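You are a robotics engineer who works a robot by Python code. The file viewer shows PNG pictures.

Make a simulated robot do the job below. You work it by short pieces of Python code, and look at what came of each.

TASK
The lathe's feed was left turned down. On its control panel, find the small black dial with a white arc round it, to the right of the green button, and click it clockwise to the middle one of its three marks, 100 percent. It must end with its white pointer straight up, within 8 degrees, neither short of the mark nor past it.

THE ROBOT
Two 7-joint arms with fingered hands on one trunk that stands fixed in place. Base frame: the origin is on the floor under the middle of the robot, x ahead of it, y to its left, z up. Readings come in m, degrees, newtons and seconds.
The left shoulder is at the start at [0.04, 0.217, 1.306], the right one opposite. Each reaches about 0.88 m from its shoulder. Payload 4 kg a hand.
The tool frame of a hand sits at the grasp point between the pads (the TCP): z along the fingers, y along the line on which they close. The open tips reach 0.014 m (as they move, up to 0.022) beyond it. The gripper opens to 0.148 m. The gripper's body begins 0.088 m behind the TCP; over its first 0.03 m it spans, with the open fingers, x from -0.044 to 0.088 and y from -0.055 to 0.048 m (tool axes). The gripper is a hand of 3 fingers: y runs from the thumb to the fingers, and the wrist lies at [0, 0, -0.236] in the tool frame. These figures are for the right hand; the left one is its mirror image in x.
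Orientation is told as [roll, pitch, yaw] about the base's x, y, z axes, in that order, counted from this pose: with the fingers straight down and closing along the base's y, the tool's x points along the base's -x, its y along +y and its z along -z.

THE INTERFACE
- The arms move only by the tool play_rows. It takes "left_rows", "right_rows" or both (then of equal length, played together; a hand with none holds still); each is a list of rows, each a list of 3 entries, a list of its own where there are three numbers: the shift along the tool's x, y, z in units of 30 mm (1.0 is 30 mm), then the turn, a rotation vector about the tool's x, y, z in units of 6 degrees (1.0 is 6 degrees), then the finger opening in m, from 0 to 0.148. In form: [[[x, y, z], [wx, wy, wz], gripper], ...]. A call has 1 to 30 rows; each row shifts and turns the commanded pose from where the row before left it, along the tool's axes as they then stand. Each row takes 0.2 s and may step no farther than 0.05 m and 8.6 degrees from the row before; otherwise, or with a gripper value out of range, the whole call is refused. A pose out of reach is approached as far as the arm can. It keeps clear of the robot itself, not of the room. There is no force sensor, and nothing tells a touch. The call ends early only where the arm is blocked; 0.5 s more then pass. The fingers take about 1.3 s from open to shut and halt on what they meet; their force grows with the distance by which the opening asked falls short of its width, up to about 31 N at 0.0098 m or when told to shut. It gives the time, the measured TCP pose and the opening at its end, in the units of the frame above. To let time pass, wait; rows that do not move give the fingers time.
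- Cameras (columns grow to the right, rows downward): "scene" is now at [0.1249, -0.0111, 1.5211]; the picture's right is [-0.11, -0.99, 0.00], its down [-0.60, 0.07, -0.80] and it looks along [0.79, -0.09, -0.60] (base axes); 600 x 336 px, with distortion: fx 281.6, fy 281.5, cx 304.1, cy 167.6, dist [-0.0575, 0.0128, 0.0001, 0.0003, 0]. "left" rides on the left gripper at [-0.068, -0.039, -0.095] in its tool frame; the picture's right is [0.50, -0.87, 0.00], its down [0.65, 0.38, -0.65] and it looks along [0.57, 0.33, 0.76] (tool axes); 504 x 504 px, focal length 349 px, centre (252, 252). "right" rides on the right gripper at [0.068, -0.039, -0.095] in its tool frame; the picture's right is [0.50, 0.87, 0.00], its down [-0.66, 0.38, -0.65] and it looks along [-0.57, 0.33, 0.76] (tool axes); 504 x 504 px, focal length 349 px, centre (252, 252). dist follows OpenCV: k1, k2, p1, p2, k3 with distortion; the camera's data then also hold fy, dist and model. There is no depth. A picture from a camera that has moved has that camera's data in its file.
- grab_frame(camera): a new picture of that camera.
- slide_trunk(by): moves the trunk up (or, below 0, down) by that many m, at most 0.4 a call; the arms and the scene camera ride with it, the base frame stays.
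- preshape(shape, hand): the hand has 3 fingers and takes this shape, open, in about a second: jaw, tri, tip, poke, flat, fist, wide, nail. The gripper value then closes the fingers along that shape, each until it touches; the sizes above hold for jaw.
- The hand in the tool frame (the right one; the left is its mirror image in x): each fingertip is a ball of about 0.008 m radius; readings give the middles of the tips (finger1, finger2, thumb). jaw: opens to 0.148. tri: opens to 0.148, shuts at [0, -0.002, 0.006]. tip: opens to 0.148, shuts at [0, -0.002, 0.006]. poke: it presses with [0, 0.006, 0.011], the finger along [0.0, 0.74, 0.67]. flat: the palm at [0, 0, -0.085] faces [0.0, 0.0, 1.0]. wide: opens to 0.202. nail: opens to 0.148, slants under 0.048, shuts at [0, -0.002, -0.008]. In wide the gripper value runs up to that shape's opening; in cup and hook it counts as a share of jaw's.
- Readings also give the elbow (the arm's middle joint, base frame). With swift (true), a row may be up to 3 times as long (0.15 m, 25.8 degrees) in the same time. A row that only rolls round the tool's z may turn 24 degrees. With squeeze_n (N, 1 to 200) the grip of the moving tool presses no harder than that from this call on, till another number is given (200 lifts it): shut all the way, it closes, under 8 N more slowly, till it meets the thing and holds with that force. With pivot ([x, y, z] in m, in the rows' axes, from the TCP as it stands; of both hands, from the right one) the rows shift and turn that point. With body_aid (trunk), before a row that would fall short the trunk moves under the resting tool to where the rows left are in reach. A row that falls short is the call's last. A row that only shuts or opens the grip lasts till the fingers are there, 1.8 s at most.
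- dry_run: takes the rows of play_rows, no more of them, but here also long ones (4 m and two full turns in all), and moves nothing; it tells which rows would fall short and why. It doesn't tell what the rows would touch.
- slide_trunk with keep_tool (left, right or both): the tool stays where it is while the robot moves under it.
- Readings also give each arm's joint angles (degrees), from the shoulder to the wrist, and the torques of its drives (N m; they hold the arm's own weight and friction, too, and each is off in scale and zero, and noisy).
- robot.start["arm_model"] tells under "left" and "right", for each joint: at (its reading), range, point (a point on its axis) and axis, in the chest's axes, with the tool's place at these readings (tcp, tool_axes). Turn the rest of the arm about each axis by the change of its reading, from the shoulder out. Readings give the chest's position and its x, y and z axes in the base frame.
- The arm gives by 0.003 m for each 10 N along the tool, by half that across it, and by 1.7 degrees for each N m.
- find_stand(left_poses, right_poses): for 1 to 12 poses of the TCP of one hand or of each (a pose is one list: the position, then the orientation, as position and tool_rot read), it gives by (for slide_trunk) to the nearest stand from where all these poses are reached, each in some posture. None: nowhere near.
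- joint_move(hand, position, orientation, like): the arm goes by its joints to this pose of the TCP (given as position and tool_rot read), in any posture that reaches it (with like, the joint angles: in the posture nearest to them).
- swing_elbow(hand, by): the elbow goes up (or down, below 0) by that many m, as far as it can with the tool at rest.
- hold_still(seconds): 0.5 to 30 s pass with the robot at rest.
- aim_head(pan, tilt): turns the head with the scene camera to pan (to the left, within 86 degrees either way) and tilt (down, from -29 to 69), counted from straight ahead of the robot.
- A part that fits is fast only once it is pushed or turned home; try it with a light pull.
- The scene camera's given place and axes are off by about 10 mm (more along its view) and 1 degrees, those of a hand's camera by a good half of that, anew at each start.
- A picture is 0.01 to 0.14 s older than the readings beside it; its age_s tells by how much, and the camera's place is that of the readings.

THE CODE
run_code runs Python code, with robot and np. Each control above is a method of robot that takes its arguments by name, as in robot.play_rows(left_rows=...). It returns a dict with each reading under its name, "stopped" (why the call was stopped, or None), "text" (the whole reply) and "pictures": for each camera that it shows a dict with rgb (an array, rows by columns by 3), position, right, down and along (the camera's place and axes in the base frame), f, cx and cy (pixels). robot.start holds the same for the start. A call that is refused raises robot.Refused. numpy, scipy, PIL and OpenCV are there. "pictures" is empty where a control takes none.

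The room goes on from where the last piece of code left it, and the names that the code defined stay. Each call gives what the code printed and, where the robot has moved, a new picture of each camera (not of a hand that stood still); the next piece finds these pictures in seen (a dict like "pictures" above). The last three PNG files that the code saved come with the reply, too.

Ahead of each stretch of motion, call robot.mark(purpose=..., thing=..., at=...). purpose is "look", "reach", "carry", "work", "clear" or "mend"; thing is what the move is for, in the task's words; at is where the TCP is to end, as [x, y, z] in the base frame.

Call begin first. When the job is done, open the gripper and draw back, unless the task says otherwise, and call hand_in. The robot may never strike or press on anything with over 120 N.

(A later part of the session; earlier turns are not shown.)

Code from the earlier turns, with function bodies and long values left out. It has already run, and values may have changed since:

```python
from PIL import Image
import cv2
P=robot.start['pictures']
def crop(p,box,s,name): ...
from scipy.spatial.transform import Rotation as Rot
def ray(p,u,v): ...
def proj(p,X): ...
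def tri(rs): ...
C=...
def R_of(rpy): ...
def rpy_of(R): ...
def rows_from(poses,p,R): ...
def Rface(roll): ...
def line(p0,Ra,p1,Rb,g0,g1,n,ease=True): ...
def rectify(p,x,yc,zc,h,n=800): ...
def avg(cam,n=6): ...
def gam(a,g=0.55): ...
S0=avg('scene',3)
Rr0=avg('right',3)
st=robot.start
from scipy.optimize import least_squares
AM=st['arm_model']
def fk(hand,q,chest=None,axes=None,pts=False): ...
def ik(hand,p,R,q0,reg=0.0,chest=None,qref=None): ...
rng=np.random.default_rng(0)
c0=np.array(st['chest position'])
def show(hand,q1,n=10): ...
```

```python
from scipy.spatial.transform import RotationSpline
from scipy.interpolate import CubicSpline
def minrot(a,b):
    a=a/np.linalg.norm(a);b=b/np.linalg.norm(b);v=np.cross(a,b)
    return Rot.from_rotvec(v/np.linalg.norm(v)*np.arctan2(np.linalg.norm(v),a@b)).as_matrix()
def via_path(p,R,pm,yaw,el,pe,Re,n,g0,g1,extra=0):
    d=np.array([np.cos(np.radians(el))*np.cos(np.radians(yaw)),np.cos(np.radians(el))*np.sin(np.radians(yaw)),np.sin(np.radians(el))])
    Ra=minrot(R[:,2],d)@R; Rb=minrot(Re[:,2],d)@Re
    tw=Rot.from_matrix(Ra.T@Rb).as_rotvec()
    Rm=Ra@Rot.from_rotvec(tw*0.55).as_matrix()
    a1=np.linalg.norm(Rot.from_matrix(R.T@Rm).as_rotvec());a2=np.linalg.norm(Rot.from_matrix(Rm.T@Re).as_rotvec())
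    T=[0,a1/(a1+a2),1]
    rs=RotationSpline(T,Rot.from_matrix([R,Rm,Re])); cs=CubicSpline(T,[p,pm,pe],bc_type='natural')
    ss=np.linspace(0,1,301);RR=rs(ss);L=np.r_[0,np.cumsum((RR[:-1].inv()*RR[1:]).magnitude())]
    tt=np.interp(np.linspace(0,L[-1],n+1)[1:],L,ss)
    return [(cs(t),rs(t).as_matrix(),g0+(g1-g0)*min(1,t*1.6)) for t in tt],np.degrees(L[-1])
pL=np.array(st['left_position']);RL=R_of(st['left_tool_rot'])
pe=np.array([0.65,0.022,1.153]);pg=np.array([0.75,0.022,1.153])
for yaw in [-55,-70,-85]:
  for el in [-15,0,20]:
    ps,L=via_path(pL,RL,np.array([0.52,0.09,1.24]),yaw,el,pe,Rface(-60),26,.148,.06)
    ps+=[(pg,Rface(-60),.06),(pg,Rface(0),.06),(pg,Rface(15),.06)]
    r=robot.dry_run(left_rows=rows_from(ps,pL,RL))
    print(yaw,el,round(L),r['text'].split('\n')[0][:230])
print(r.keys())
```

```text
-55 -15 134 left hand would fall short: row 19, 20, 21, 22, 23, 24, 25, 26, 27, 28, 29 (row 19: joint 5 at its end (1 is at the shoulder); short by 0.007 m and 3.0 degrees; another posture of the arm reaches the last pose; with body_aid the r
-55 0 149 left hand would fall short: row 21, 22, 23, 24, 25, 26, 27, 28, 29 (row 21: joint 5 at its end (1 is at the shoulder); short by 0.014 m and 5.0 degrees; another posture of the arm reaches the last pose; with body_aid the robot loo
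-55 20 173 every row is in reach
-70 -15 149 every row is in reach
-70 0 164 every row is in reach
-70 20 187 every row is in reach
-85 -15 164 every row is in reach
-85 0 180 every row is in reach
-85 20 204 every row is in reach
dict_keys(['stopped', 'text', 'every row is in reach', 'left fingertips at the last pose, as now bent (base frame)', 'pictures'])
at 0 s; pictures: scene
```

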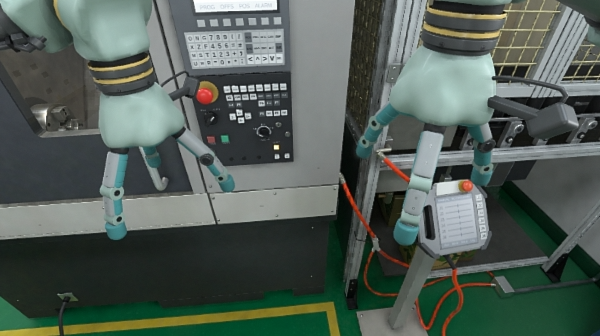

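```python
pe=np.array([0.66,0.022,1.153])
for yaw,el in [(-62,0),(-65,-8),(-70,-15),(-70,-5),(-70,5),(-78,-15),(-78,-5),(-85,-15)]:
    ps,L=via_path(pL,RL,np.array([0.52,0.09,1.24]),yaw,el,pe,Rface(-60),22,.148,.06)
    ps+=[(pg,Rface(-60),.06)]+[(pg,Rface(-60+30*k),.06) for k in range(1,8)]
    r=robot.dry_run(left_rows=rows_from(ps,pL,RL))
    print(yaw,el,round(L),r['text'].split('\n')[0][:170])
```

```text
-62 0 156 left hand would fall short: row 28, 29, 30 (row 28: joint 3, 7 at its end (1 is at the shoulder); short by 0.001 m and 18.0 degrees; another posture of the arm reaches th
-65 -8 150 left hand would fall short: row 28, 29, 30 (row 28: joint 3, 7 at its end (1 is at the shoulder); short by 0.001 m and 18.0 degrees; another posture of the arm reaches th
-70 -15 149 left hand would fall short: row 17, 18, 19, 20, 21, 22, 23, 24, 25, 26, 27, 28, 29, 30 (row 17: joint 5 at its end (1 is at the shoulder); short by 0.011 m and 5.0 degree
-70 -5 159 left hand would fall short: row 28, 29, 30 (row 28: joint 3, 7 at its end (1 is at the shoulder); short by 0.001 m and 18.0 degrees; another posture of the arm reaches th
-70 5 170 left hand would fall short: row 28, 29, 30 (row 28: joint 3, 7 at its end (1 is at the shoulder); short by 0.001 m and 18.0 degrees; another posture of the arm reaches th
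-78 -15 157 left hand would fall short: row 28, 29, 30 (row 28: joint 3, 7 at its end (1 is at the shoulder); short by 0.001 m and 18.0 degrees; another posture of the arm reaches th
-78 -5 167 left hand would fall short: row 28, 29, 30 (row 28: joint 3, 7 at its end (1 is at the shoulder); short by 0.001 m and 18.0 degrees; another posture of the arm reaches th
-85 -15 164 left hand would fall short: row 28, 29, 30 (row 28: joint 3, 7 at its end (1 is at the shoulder); short by 0.001 m and 18.0 degrees; another posture of the arm reaches th
at 0 s; pictures: scene
```

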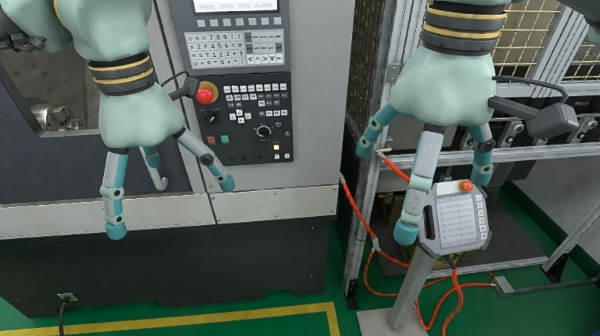

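```python
pe=np.array([0.66,0.022,1.153])
ps,L=via_path(pL,RL,np.array([0.52,0.09,1.24]),-72,-4,pe,Rface(-60),24,.148,.055)
rows=rows_from(ps,pL,RL)
print(L,max(np.linalg.norm(r[0])*30 for r in rows),max(np.linalg.norm(r[1])*6 for r in rows))
d=robot.dry_run(left_rows=rows); print(d['text'])
if 'every row is in reach' in d['text']:
    robot.mark(purpose='reach',thing='the small black feed dial',at=pe.tolist())
    r=robot.play_rows(left_rows=rows); print(r['text']); r1=r
```

```text
161.78596107365468 18.962809324104697 6.74118607983882
every row is in reach
left fingertips at the last pose, as now bent (base frame): [[0.665, 0.104, 1.154], [0.665, -0.018, 1.082], [0.665, -0.019, 1.224]]
time_s: 6.3
left_position: [0.6604, 0.0229, 1.1528]
left_tool_rot: [-90.2, -30.2, 90.0]
left_gripper_width: 0.0553
left_shape: jaw
left_fingertips: [[-0.0305, 0.0175, 0.0064], [0.031, 0.0176, 0.0061], [0.0001, -0.0357, 0.0056]]
left_joint angles: [70.3, 17.5, -93.0, 103.2, 12.1, -105.1, -82.7]
left_joint torques: [20.97, -0.78, 6.76, 2.49, -0.98, -0.28, -0.16]
left_elbow: [0.376, 0.2993, 1.1863]
right_position: [0.3466, -0.1649, 1.3205]
right_tool_rot: [0.0, 0.2, -0.1]
right_gripper_width: 0.1482
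right_shape: jaw
right_fingertips: [[0.0711, 0.0415, 0.0054], [-0.0711, 0.0406, 0.0059], [0.0001, -0.0819, 0.0063]]
right_joint angles: [117.2, 38.4, -72.7, 116.8, -107.1, 139.0, 124.7]
right_joint torques: [13.94, -2.35, 5.2, -2.5, 0.07, 0.1, 0.0]
right_elbow: [0.306, -0.4195, 1.4566]
left joints allow a turn about the tool's z of: [140.0, -220.0]
trunk travel left (down, up): [-0.475, 0.031]
chest position: [0.0047, -0.0007, 1.3073]
chest axes: [[1.0, 0.0, -0.0045], [0.0, 1.0, 0.0008], [0.0045, -0.0008, 1.0]]
head pan, tilt: [-6.3, 36.8]
at 6 s; pictures: scene, left
```

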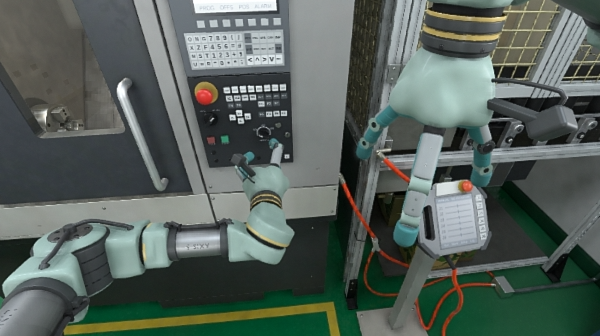

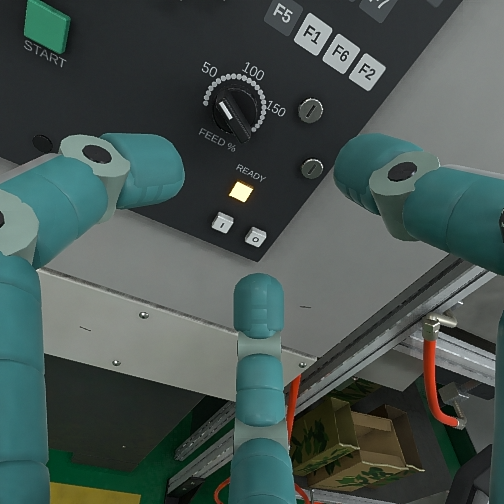

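```python
L1=avg('left',4); S1=avg('scene',3)
print({a:b for a,b in L1.items() if a!='rgb'})
def cropg(p,box,s,name,g=0.6):
    im=Image.fromarray(gam(p['rgb'],g)).crop(box)
    im=im.resize((im.width*s,im.height*s),Image.BICUBIC); im.save(name)
cropg(L1,(190,55,290,155),10,'a.png')
cropg(L1,(0,0,504,280),3,'b.png',0.8)
Image.fromarray(gam(rectify(L1,0.768,0.022,1.153,0.05,1000))).save('c.png')
```

```text
{'position': array([0.5668, 0.0609, 1.22  ]), 'right': array([-0.002 , -0.867 ,  0.4982]), 'down': array([-0.654 , -0.3758, -0.6566]), 'along': array([ 0.7565, -0.3271, -0.5663]), 'f': 349.2, 'cx': 252.0, 'cy': 252.0, 'age_s': 0.025}
at 6 s; pictures: a.png, b.png, c.png
```

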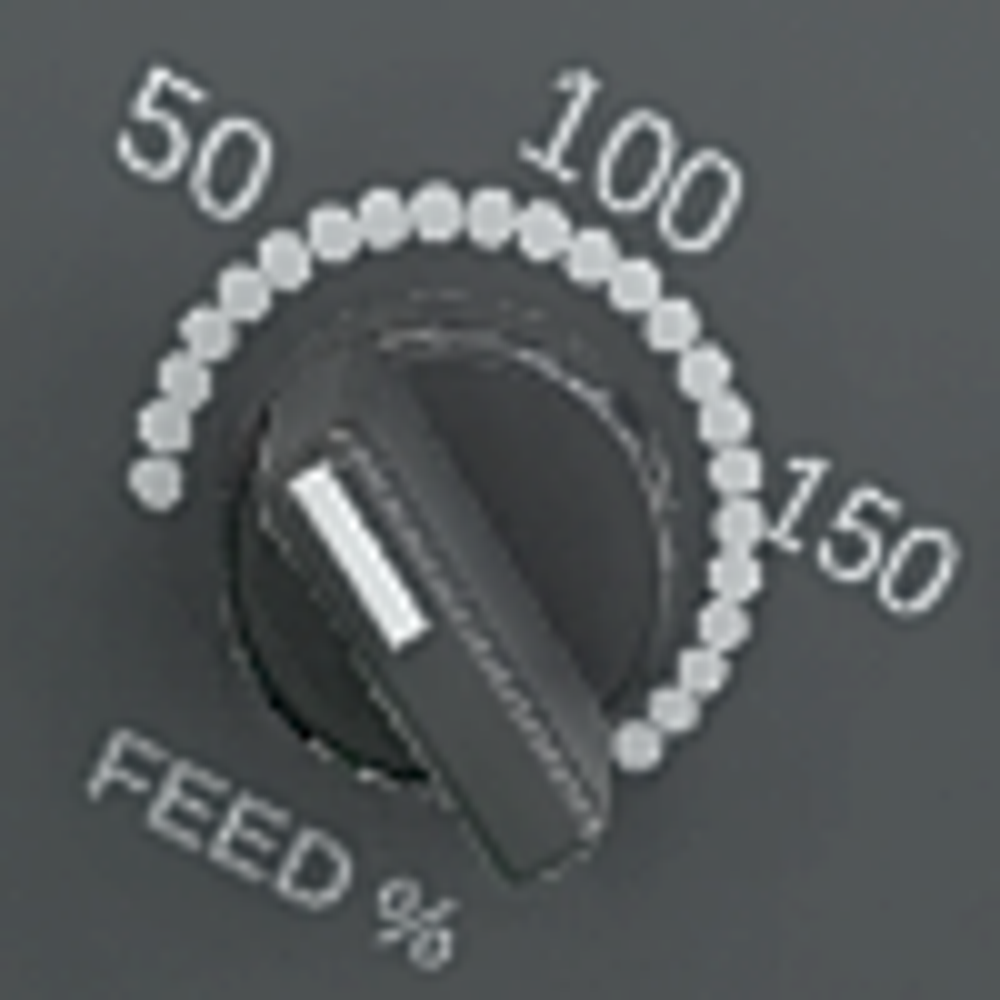

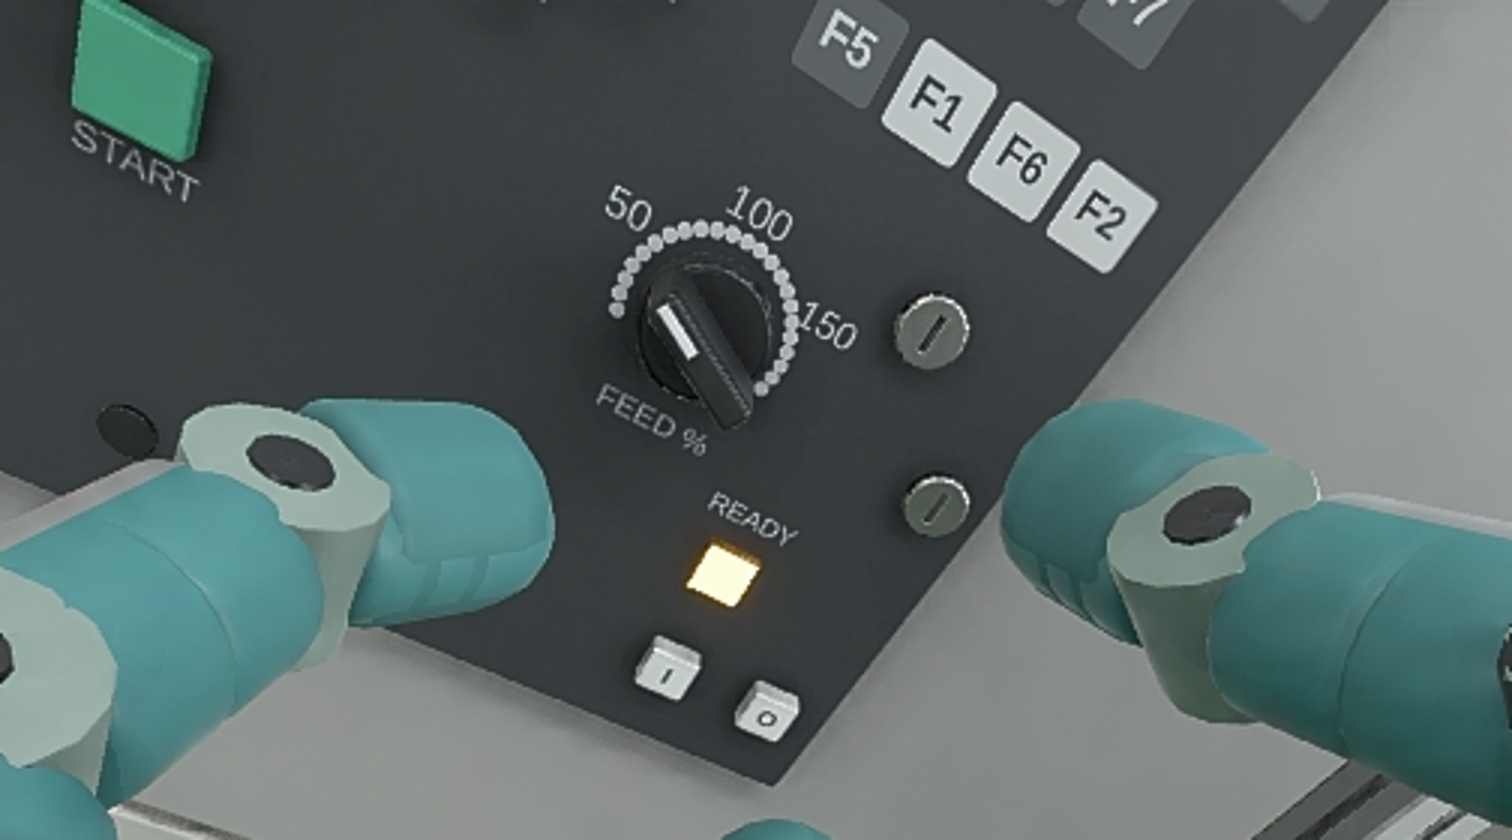

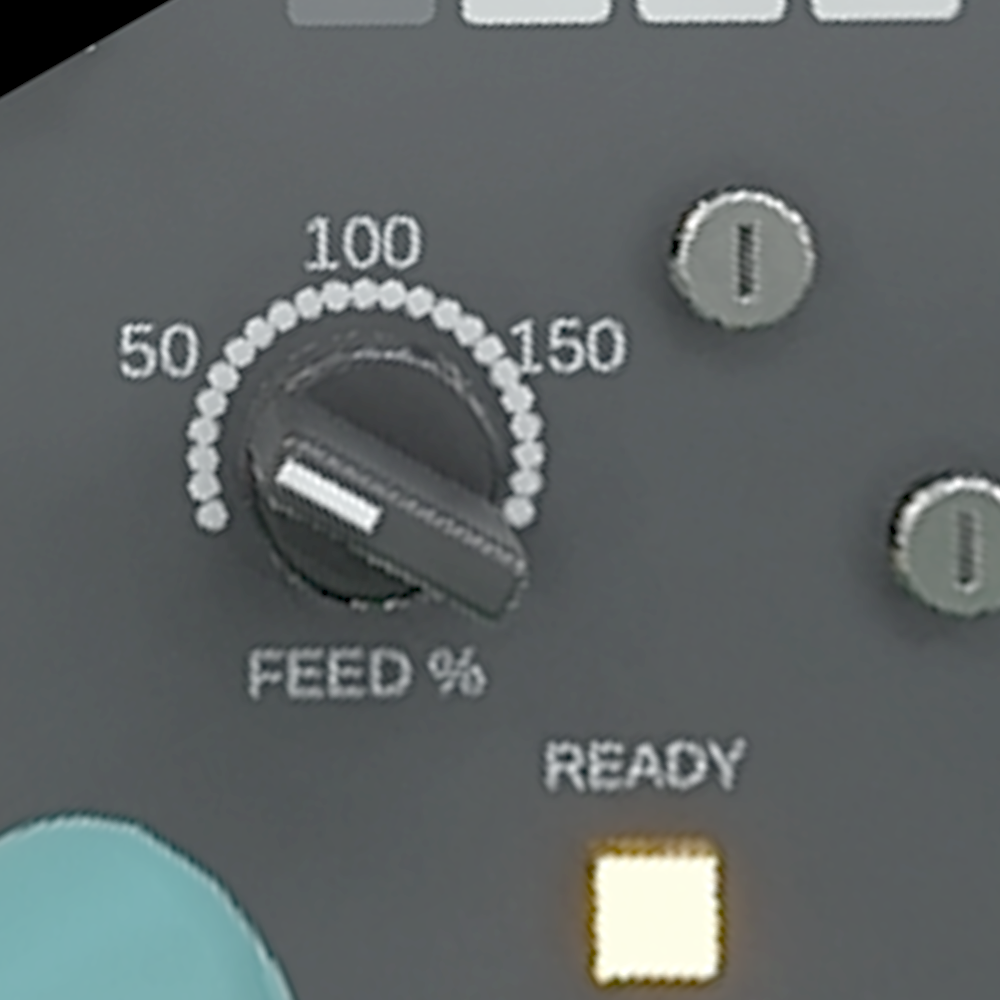

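```python
Rr1=avg('right',4)
def tips(r,hand='left'):
    p=np.array(r[hand+'_position']);R=R_of(r[hand+'_tool_rot'])
    return [p+R@np.array(t) for t in r[hand+'_fingertips']]
def overlay(p,box,s,name,pts,rad=0.008,g=0.7):
    im=Image.fromarray(gam(p['rgb'],g)).crop(box); im=np.array(im.resize((im.width*s,im.height*s),Image.BICUBIC))
    for X in pts:
        X=np.array(X);d=X-p['position'];D=np.linalg.norm(d);d/=D
        a=np.cross(d,[0,0,1]);a/=np.linalg.norm(a);b=np.cross(d,a)
        c=[(proj(p,X+rad*(np.cos(t)*a+np.sin(t)*b))-box[:2])*s for t in np.linspace(0,2*np.pi,40)]
        cv2.polylines(im,[np.round(c).astype('i4')],True,(255,0,0),1)
        cv2.circle(im,tuple(np.round((proj(p,X)-box[:2])*s).astype(int).tolist()),2,(255,0,0),-1)
    Image.fromarray(im).save(name)
T1=tips(r1)
overlay(L1,(60,100,450,380),4,'a.png',T1)
overlay(Rr1,(150,300,340,470),6,'b.png',T1)
overlay(S1,(215,105,305,195),12,'c.png',T1)
```

```text
at 6 s; pictures: a.png, b.png, c.png
```

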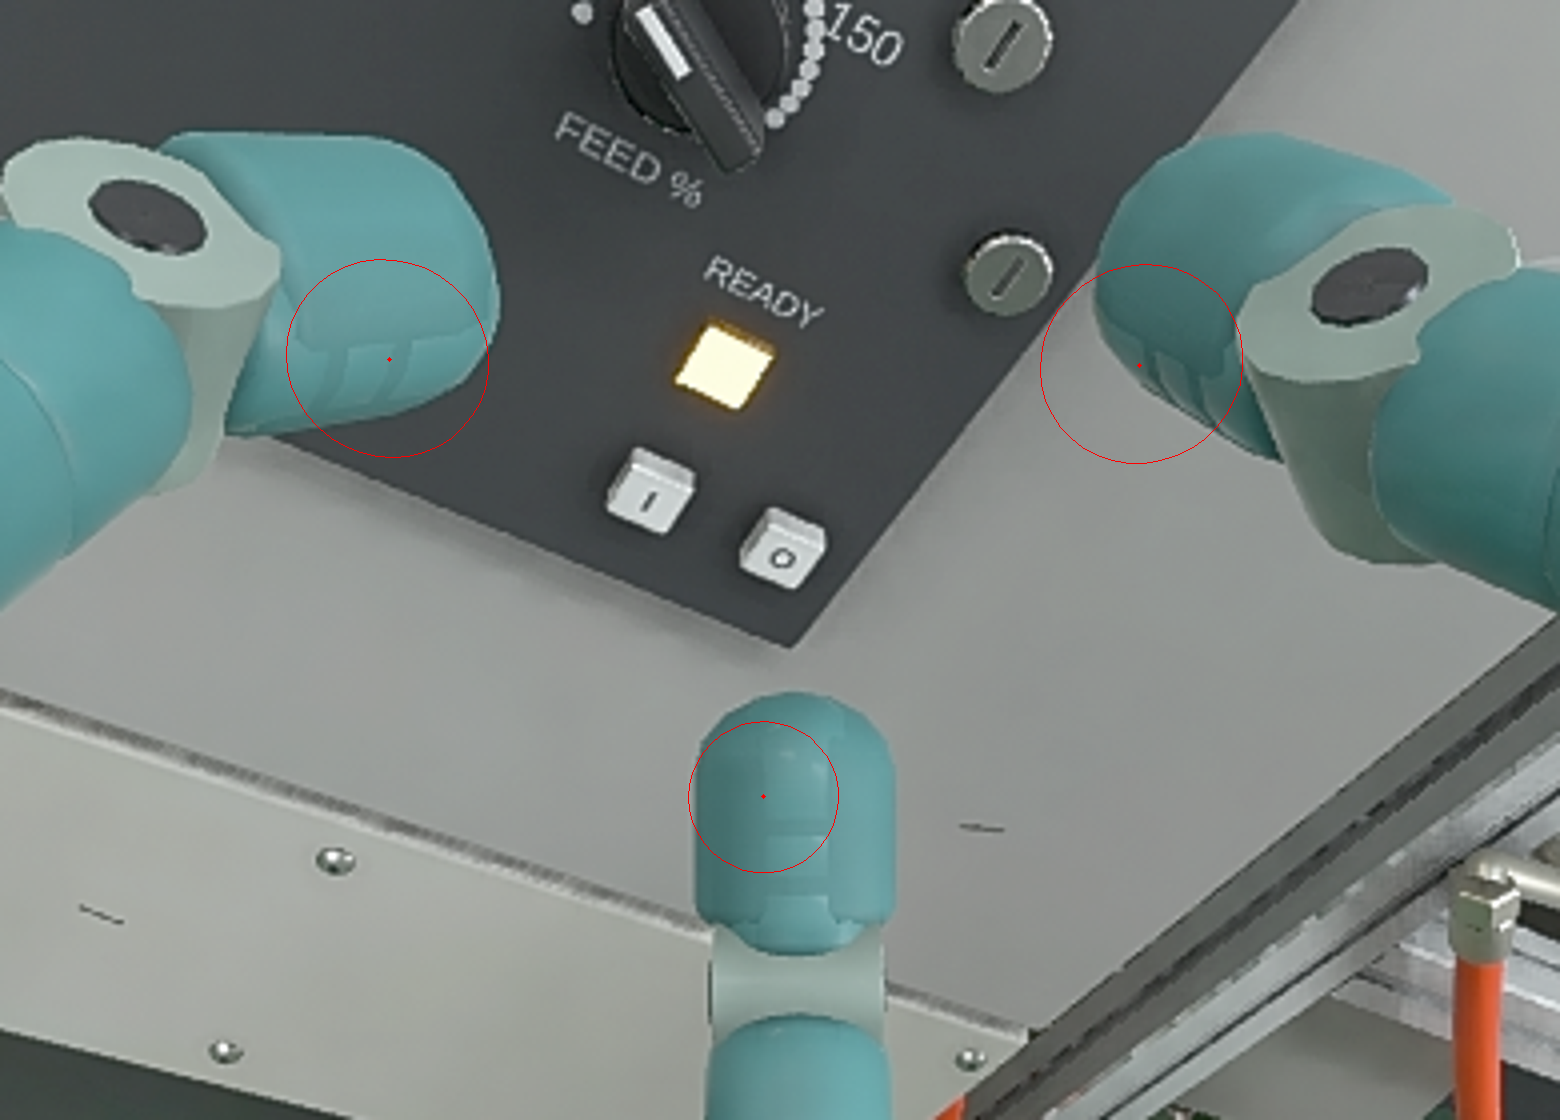

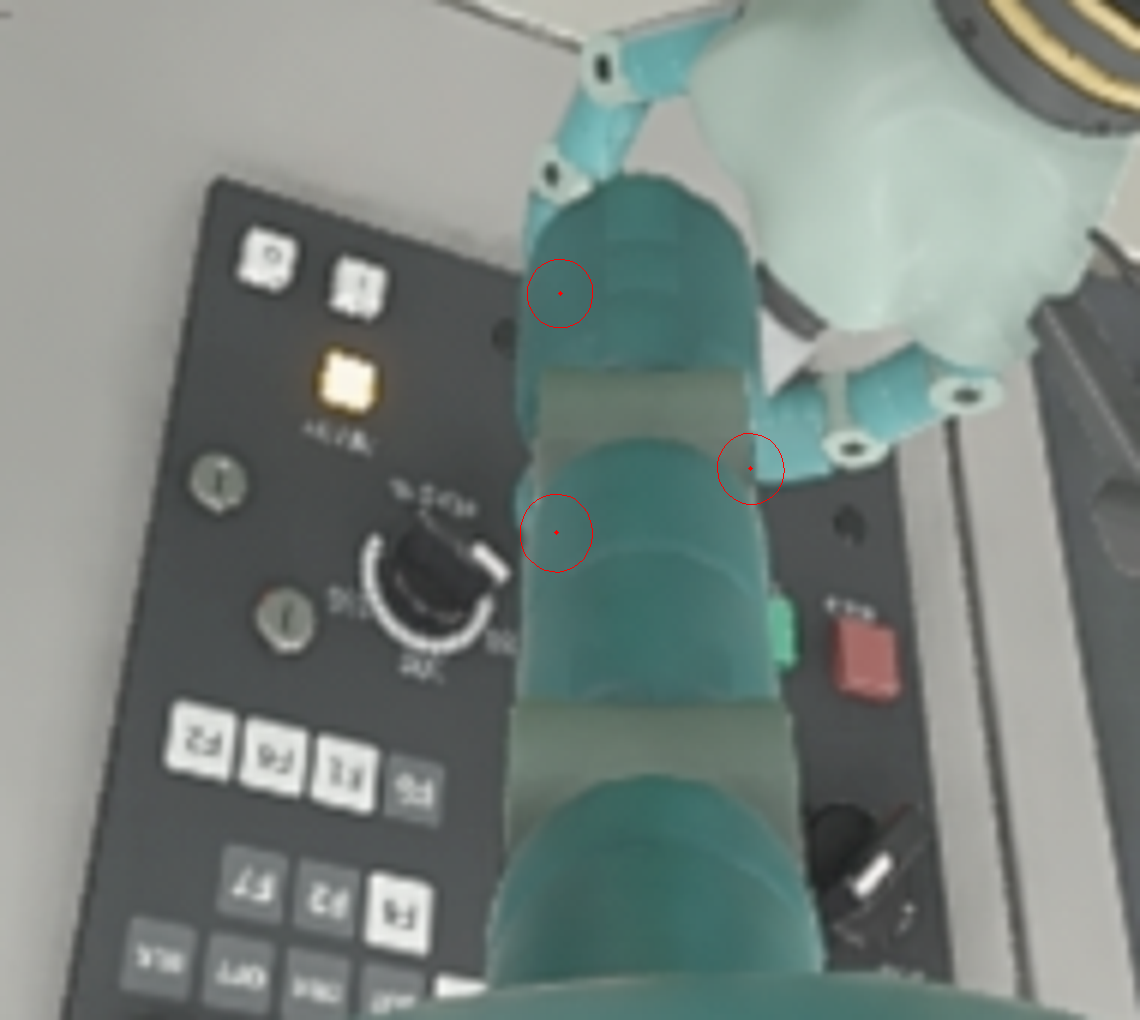

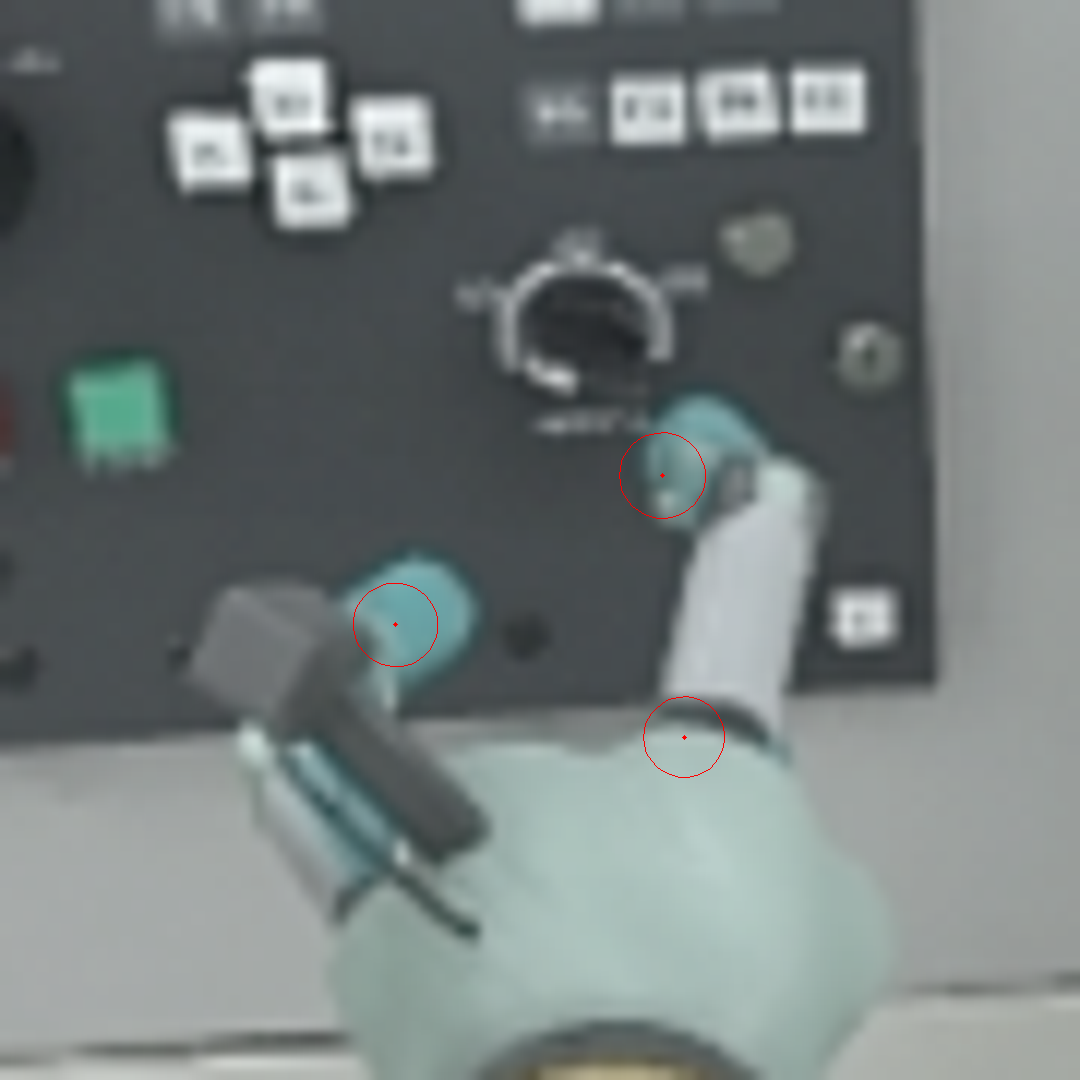

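```python
cropg(L1,(0,0,504,504),3,'a.png',0.8)
cropg(P['left'],(0,0,504,504),3,'b.png',0.8)
cropg(Rr1,(0,0,504,504),3,'c.png',0.8)
```

```text
at 6 s; pictures: a.png, b.png, c.png
```

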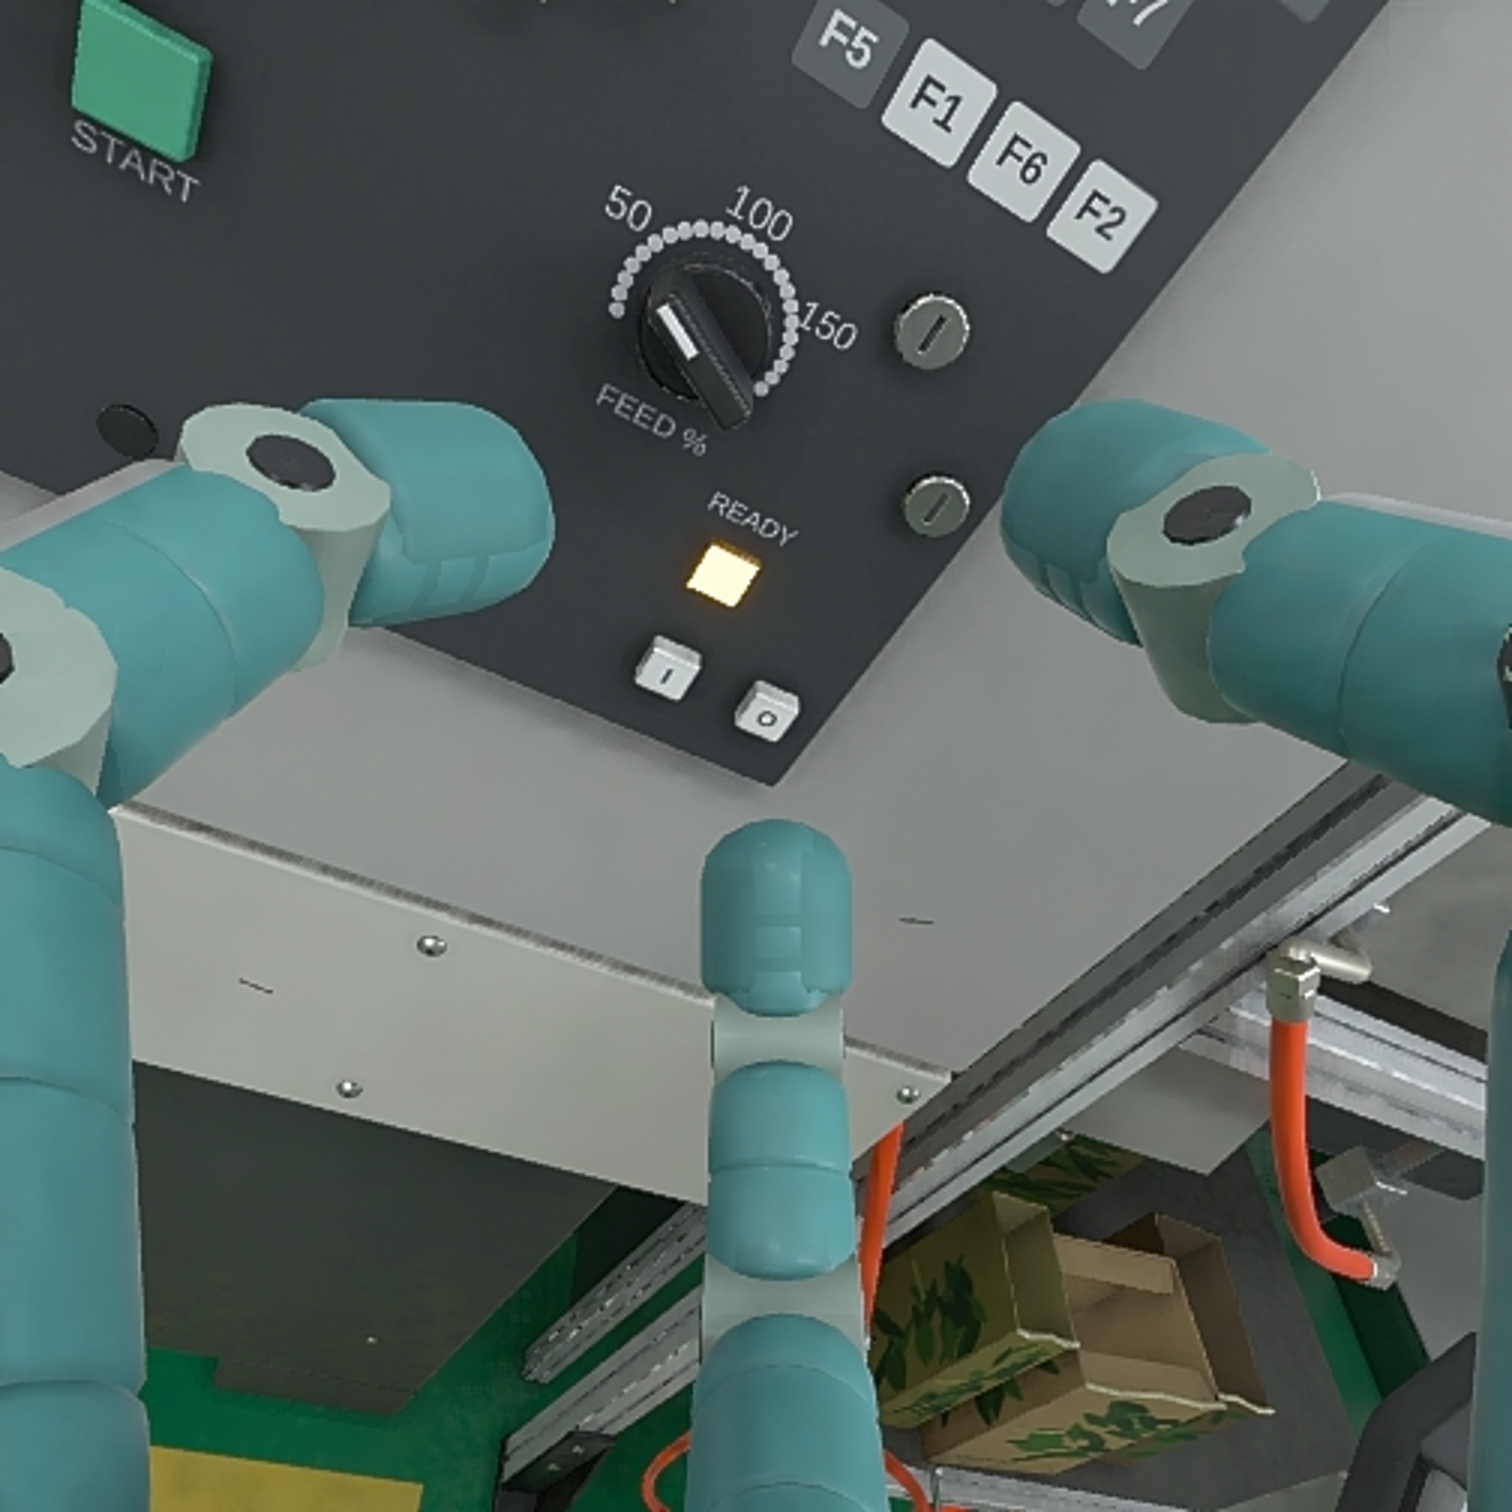

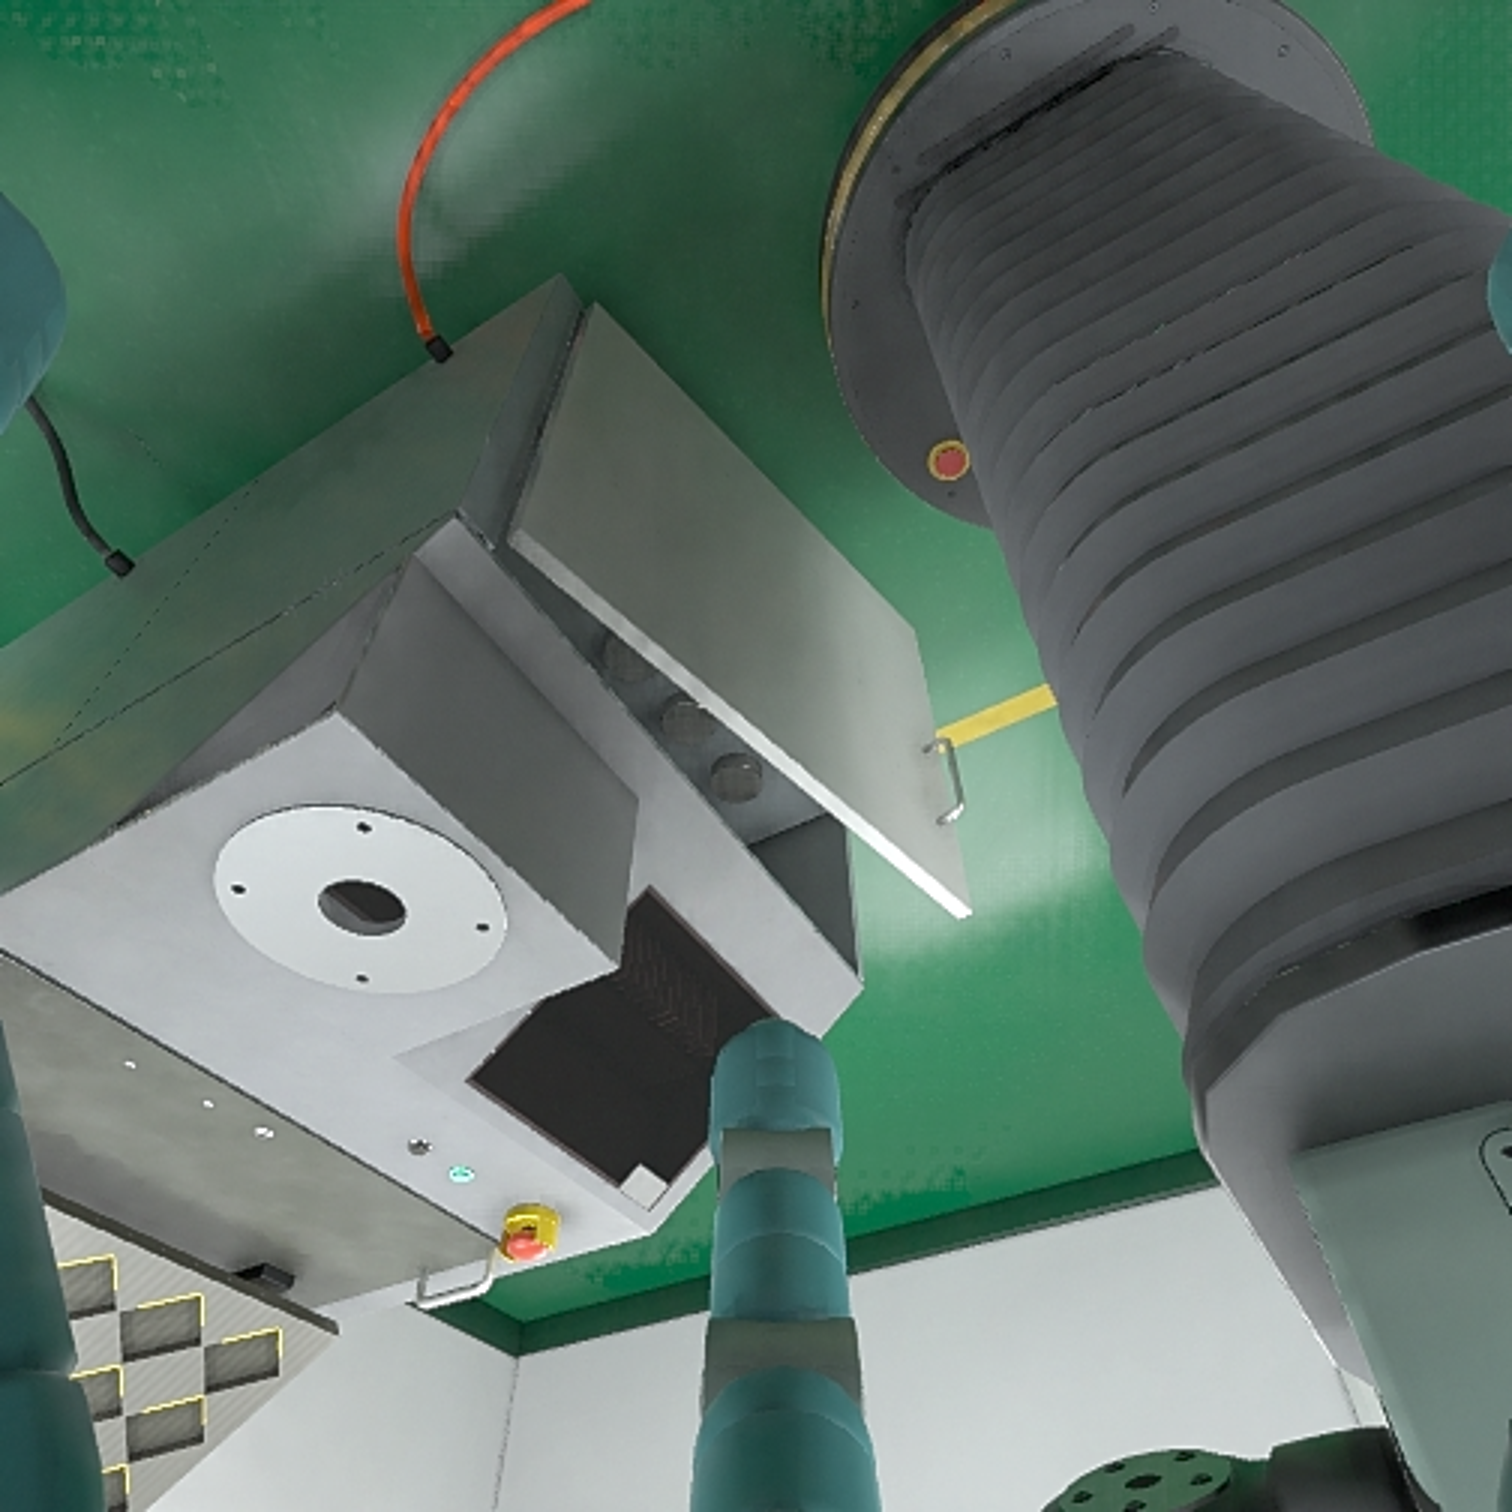

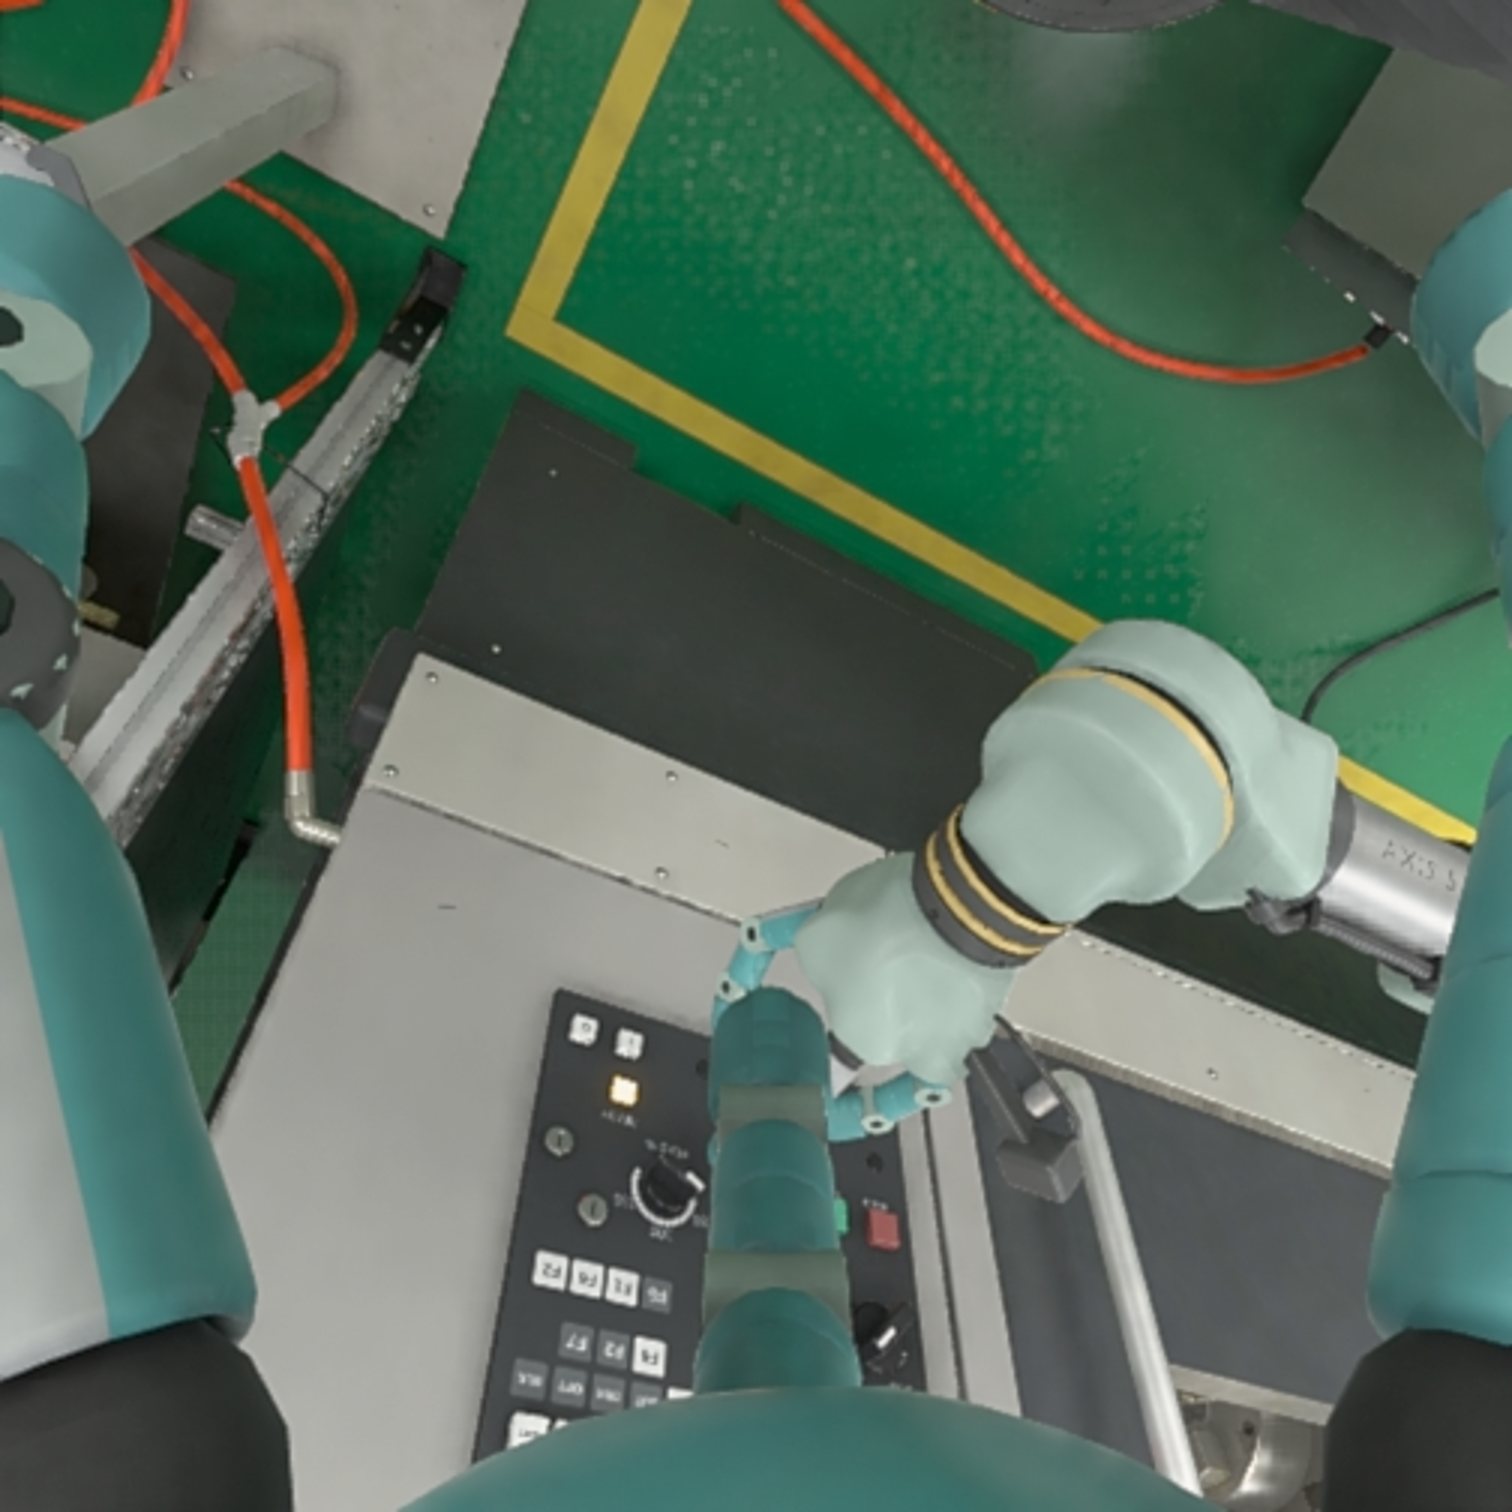

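```python
# observations (pixel, edge convention)
oS={k:(180+a[0]/8,60+a[1]/8) for k,(a,b) in C.items() if k not in('arc','sel')}
oR={k:(150+b[0]/6,320+b[1]/6) for k,(a,b) in C.items() if k not in('arc','sel')}
for k,v in dict(s1=(824,580),s2=(830,646),s3=(1003,566),s4=(997,634),sc=(955,504),sc2=(785,618),fl=(999,906)).items(): oS[k]=(v[0]/3,v[1]/3)
oS['green']=(180+360/8,60+628/8)
oR1={k:(v[0]/3,v[1]/3) for k,v in dict(s1=(661,873),s2=(671,775),s3=(390,771),s4=(432,678),sc=(447,906),sc2=(722,843),fl=(507,332)).items()}
oL={k:(v[0]/3,v[1]/3) for k,v in dict(yel=(724,577),I=(667,672),O=(766,714),k1=(932,332),k2=(937,507),cBR=(775,786),F5=(850,50),F1=(938,102),F6=(1023,161),F2=(1102,216),hole=(128,431),s1=(431,945),s2=(349,1088),s3=(908,1094),sc=(915,921),sc2=(255,986),green=(138,80)).items()}
oL['ptr']=(190+360/10,55+556/10)
# arc centre from the rectified views
def arc_px(p,x,yc,zc,h,n,px): return proj(p,[x,yc+h-px[0]*2*h/n,zc+h-px[1]*2*h/n])
oL['arc']=arc_px(L1,.768,.022,1.153,.05,1000,(366,456))
oS['arc']=arc_px(S0,.768,.022,1.153,.05,800,(400,370))
oR['arc']=arc_px(Rr0,.768,.022,1.153,.05,800,(385,458))
obs=[('S',S0,oS,0.35),('R',Rr0,oR,0.35),('R',Rr1,oR1,0.4),('L',L1,oL,0.6)]
def corr(p,d):
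    A=np.array([p['right'],p['down'],p['along']]).T
    u,_,vt=np.linalg.svd(A);A=u@vt
    B=A@Rot.from_rotvec(d[3:],degrees=True).as_matrix()
    q=dict(p);q['position']=p['position']+A@d[:3]/1000;q['right'],q['down'],q['along']=B.T;return q
def BA(obs,extra=None,nx=0,x0=None):
    names=sorted({k for o in obs for k in o[2]}); names=[k for k in names if sum(k in o[2] for o in obs)>1]
    X0=np.array([tri([ray(o[1],*o[2][k]) for o in obs if k in o[2]])[0] for k in names])*1000
    sig={'S':[5,5,8,.6,.6,.6],'R':[3,3,4.5,.35,.35,.35],'L':[3,3,4.5,.35,.35,.35]}
    def un(x): return {c:x[6*i:6*i+6] for i,c in enumerate('SRL')},dict(zip(names,x[18:18+3*len(names)].reshape(-1,3)/1000)),x[18+3*len(names):]
    def f(x):
        D,X,e=un(x);r=[D[c]/sig[c] for c in 'SRL']
        for c,p,o,s in obs:
            q=corr(p,D[c]); r+=[(proj(q,X[k])-o[k])/s for k in o if k in X]
        if extra: r+=extra(D,X,e)
        return np.concatenate(r)
    s=least_squares(f,np.r_[np.zeros(18),X0.ravel(),[] if x0 is None else x0],loss='soft_l1')
    cov=np.linalg.pinv(s.jac.T@s.jac);sd=np.sqrt(np.diag(cov))
    return un(s.x),un(sd),s
(D,X,e),(sD,sX,se),s=BA(obs)
print(s.cost,len(s.fun),len(s.x))
for c in D: print(c,D[c].round(2),sD[c].round(2))
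for k in X: print(k,X[k].round(4),sX[k].round(4))
```

```text
128.70770786532495 146 87
S [ 4.   -0.09 -6.63 -0.15 -0.72 -0.47] [4.73 3.81 6.03 0.36 0.4  0.43]
R [ 0.33  4.18  0.57 -0.48 -0.03 -0.28] [2.59 3.95 3.98 0.41 0.28 0.39]
L [-0.75  2.43  1.02 -0.77  0.24  0.49] [2.87 3.62 3.66 0.55 0.34 0.44]
F1 [0.7803 0.0123 1.2028] [0.0058 0.0033 0.0042]
F2 [ 0.7803 -0.0257  1.2029] [0.0057 0.0033 0.0042]
F5 [0.7796 0.0303 1.2018] [0.0058 0.0033 0.0042]
F6 [ 0.7805 -0.0068  1.2029] [0.0058 0.0033 0.0042]
F6w [0.7791 0.0289 1.2319] [0.0064 0.0035 0.0043]
I [ 0.7741 -0.0001  1.0716] [0.0063 0.0034 0.0051]
O [ 0.7744 -0.0285  1.0716] [0.0063 0.0034 0.005 ]
arc [0.7785 0.0304 1.1494] [0.006  0.0034 0.0045]
cBR [ 0.7802 -0.0462  1.0463] [0.0065 0.0035 0.0053]
fl [ 0.8621 -0.2411  0.0356] [0.0229 0.009  0.0454]
green [0.7738 0.1327 1.1394] [0.0079 0.0043 0.0052]
hole [1.1616 0.2442 0.8032] [0.0287 0.0132 0.0189]
k1 [ 0.7772 -0.0094  1.1704] [0.0058 0.0033 0.0043]
k2 [ 0.7764 -0.0327  1.14  ] [0.0059 0.0033 0.0045]
ptr [0.7559 0.0372 1.153 ] [0.0057 0.0033 0.0044]
red [0.7712 0.1685 1.1415] [0.0069 0.0045 0.0051]
s1 [0.7882 0.014  0.9202] [0.0076 0.0039 0.0072]
s2 [0.7874 0.0141 0.8197] [0.0084 0.0043 0.0089]
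s3 [ 0.7861 -0.1791  0.9235] [0.0076 0.0043 0.007 ]
s4 [ 0.7898 -0.1761  0.8186] [0.0104 0.0046 0.0112]
sc [ 0.788  -0.1214  1.0095] [0.0069 0.0038 0.0057]
sc2 [0.7876 0.0605 0.8692] [0.0081 0.0044 0.0082]
yel [ 0.7762 -0.      1.1011] [0.0062 0.0034 0.0048]
at 6 s; pictures: none, as the robot has not moved
```

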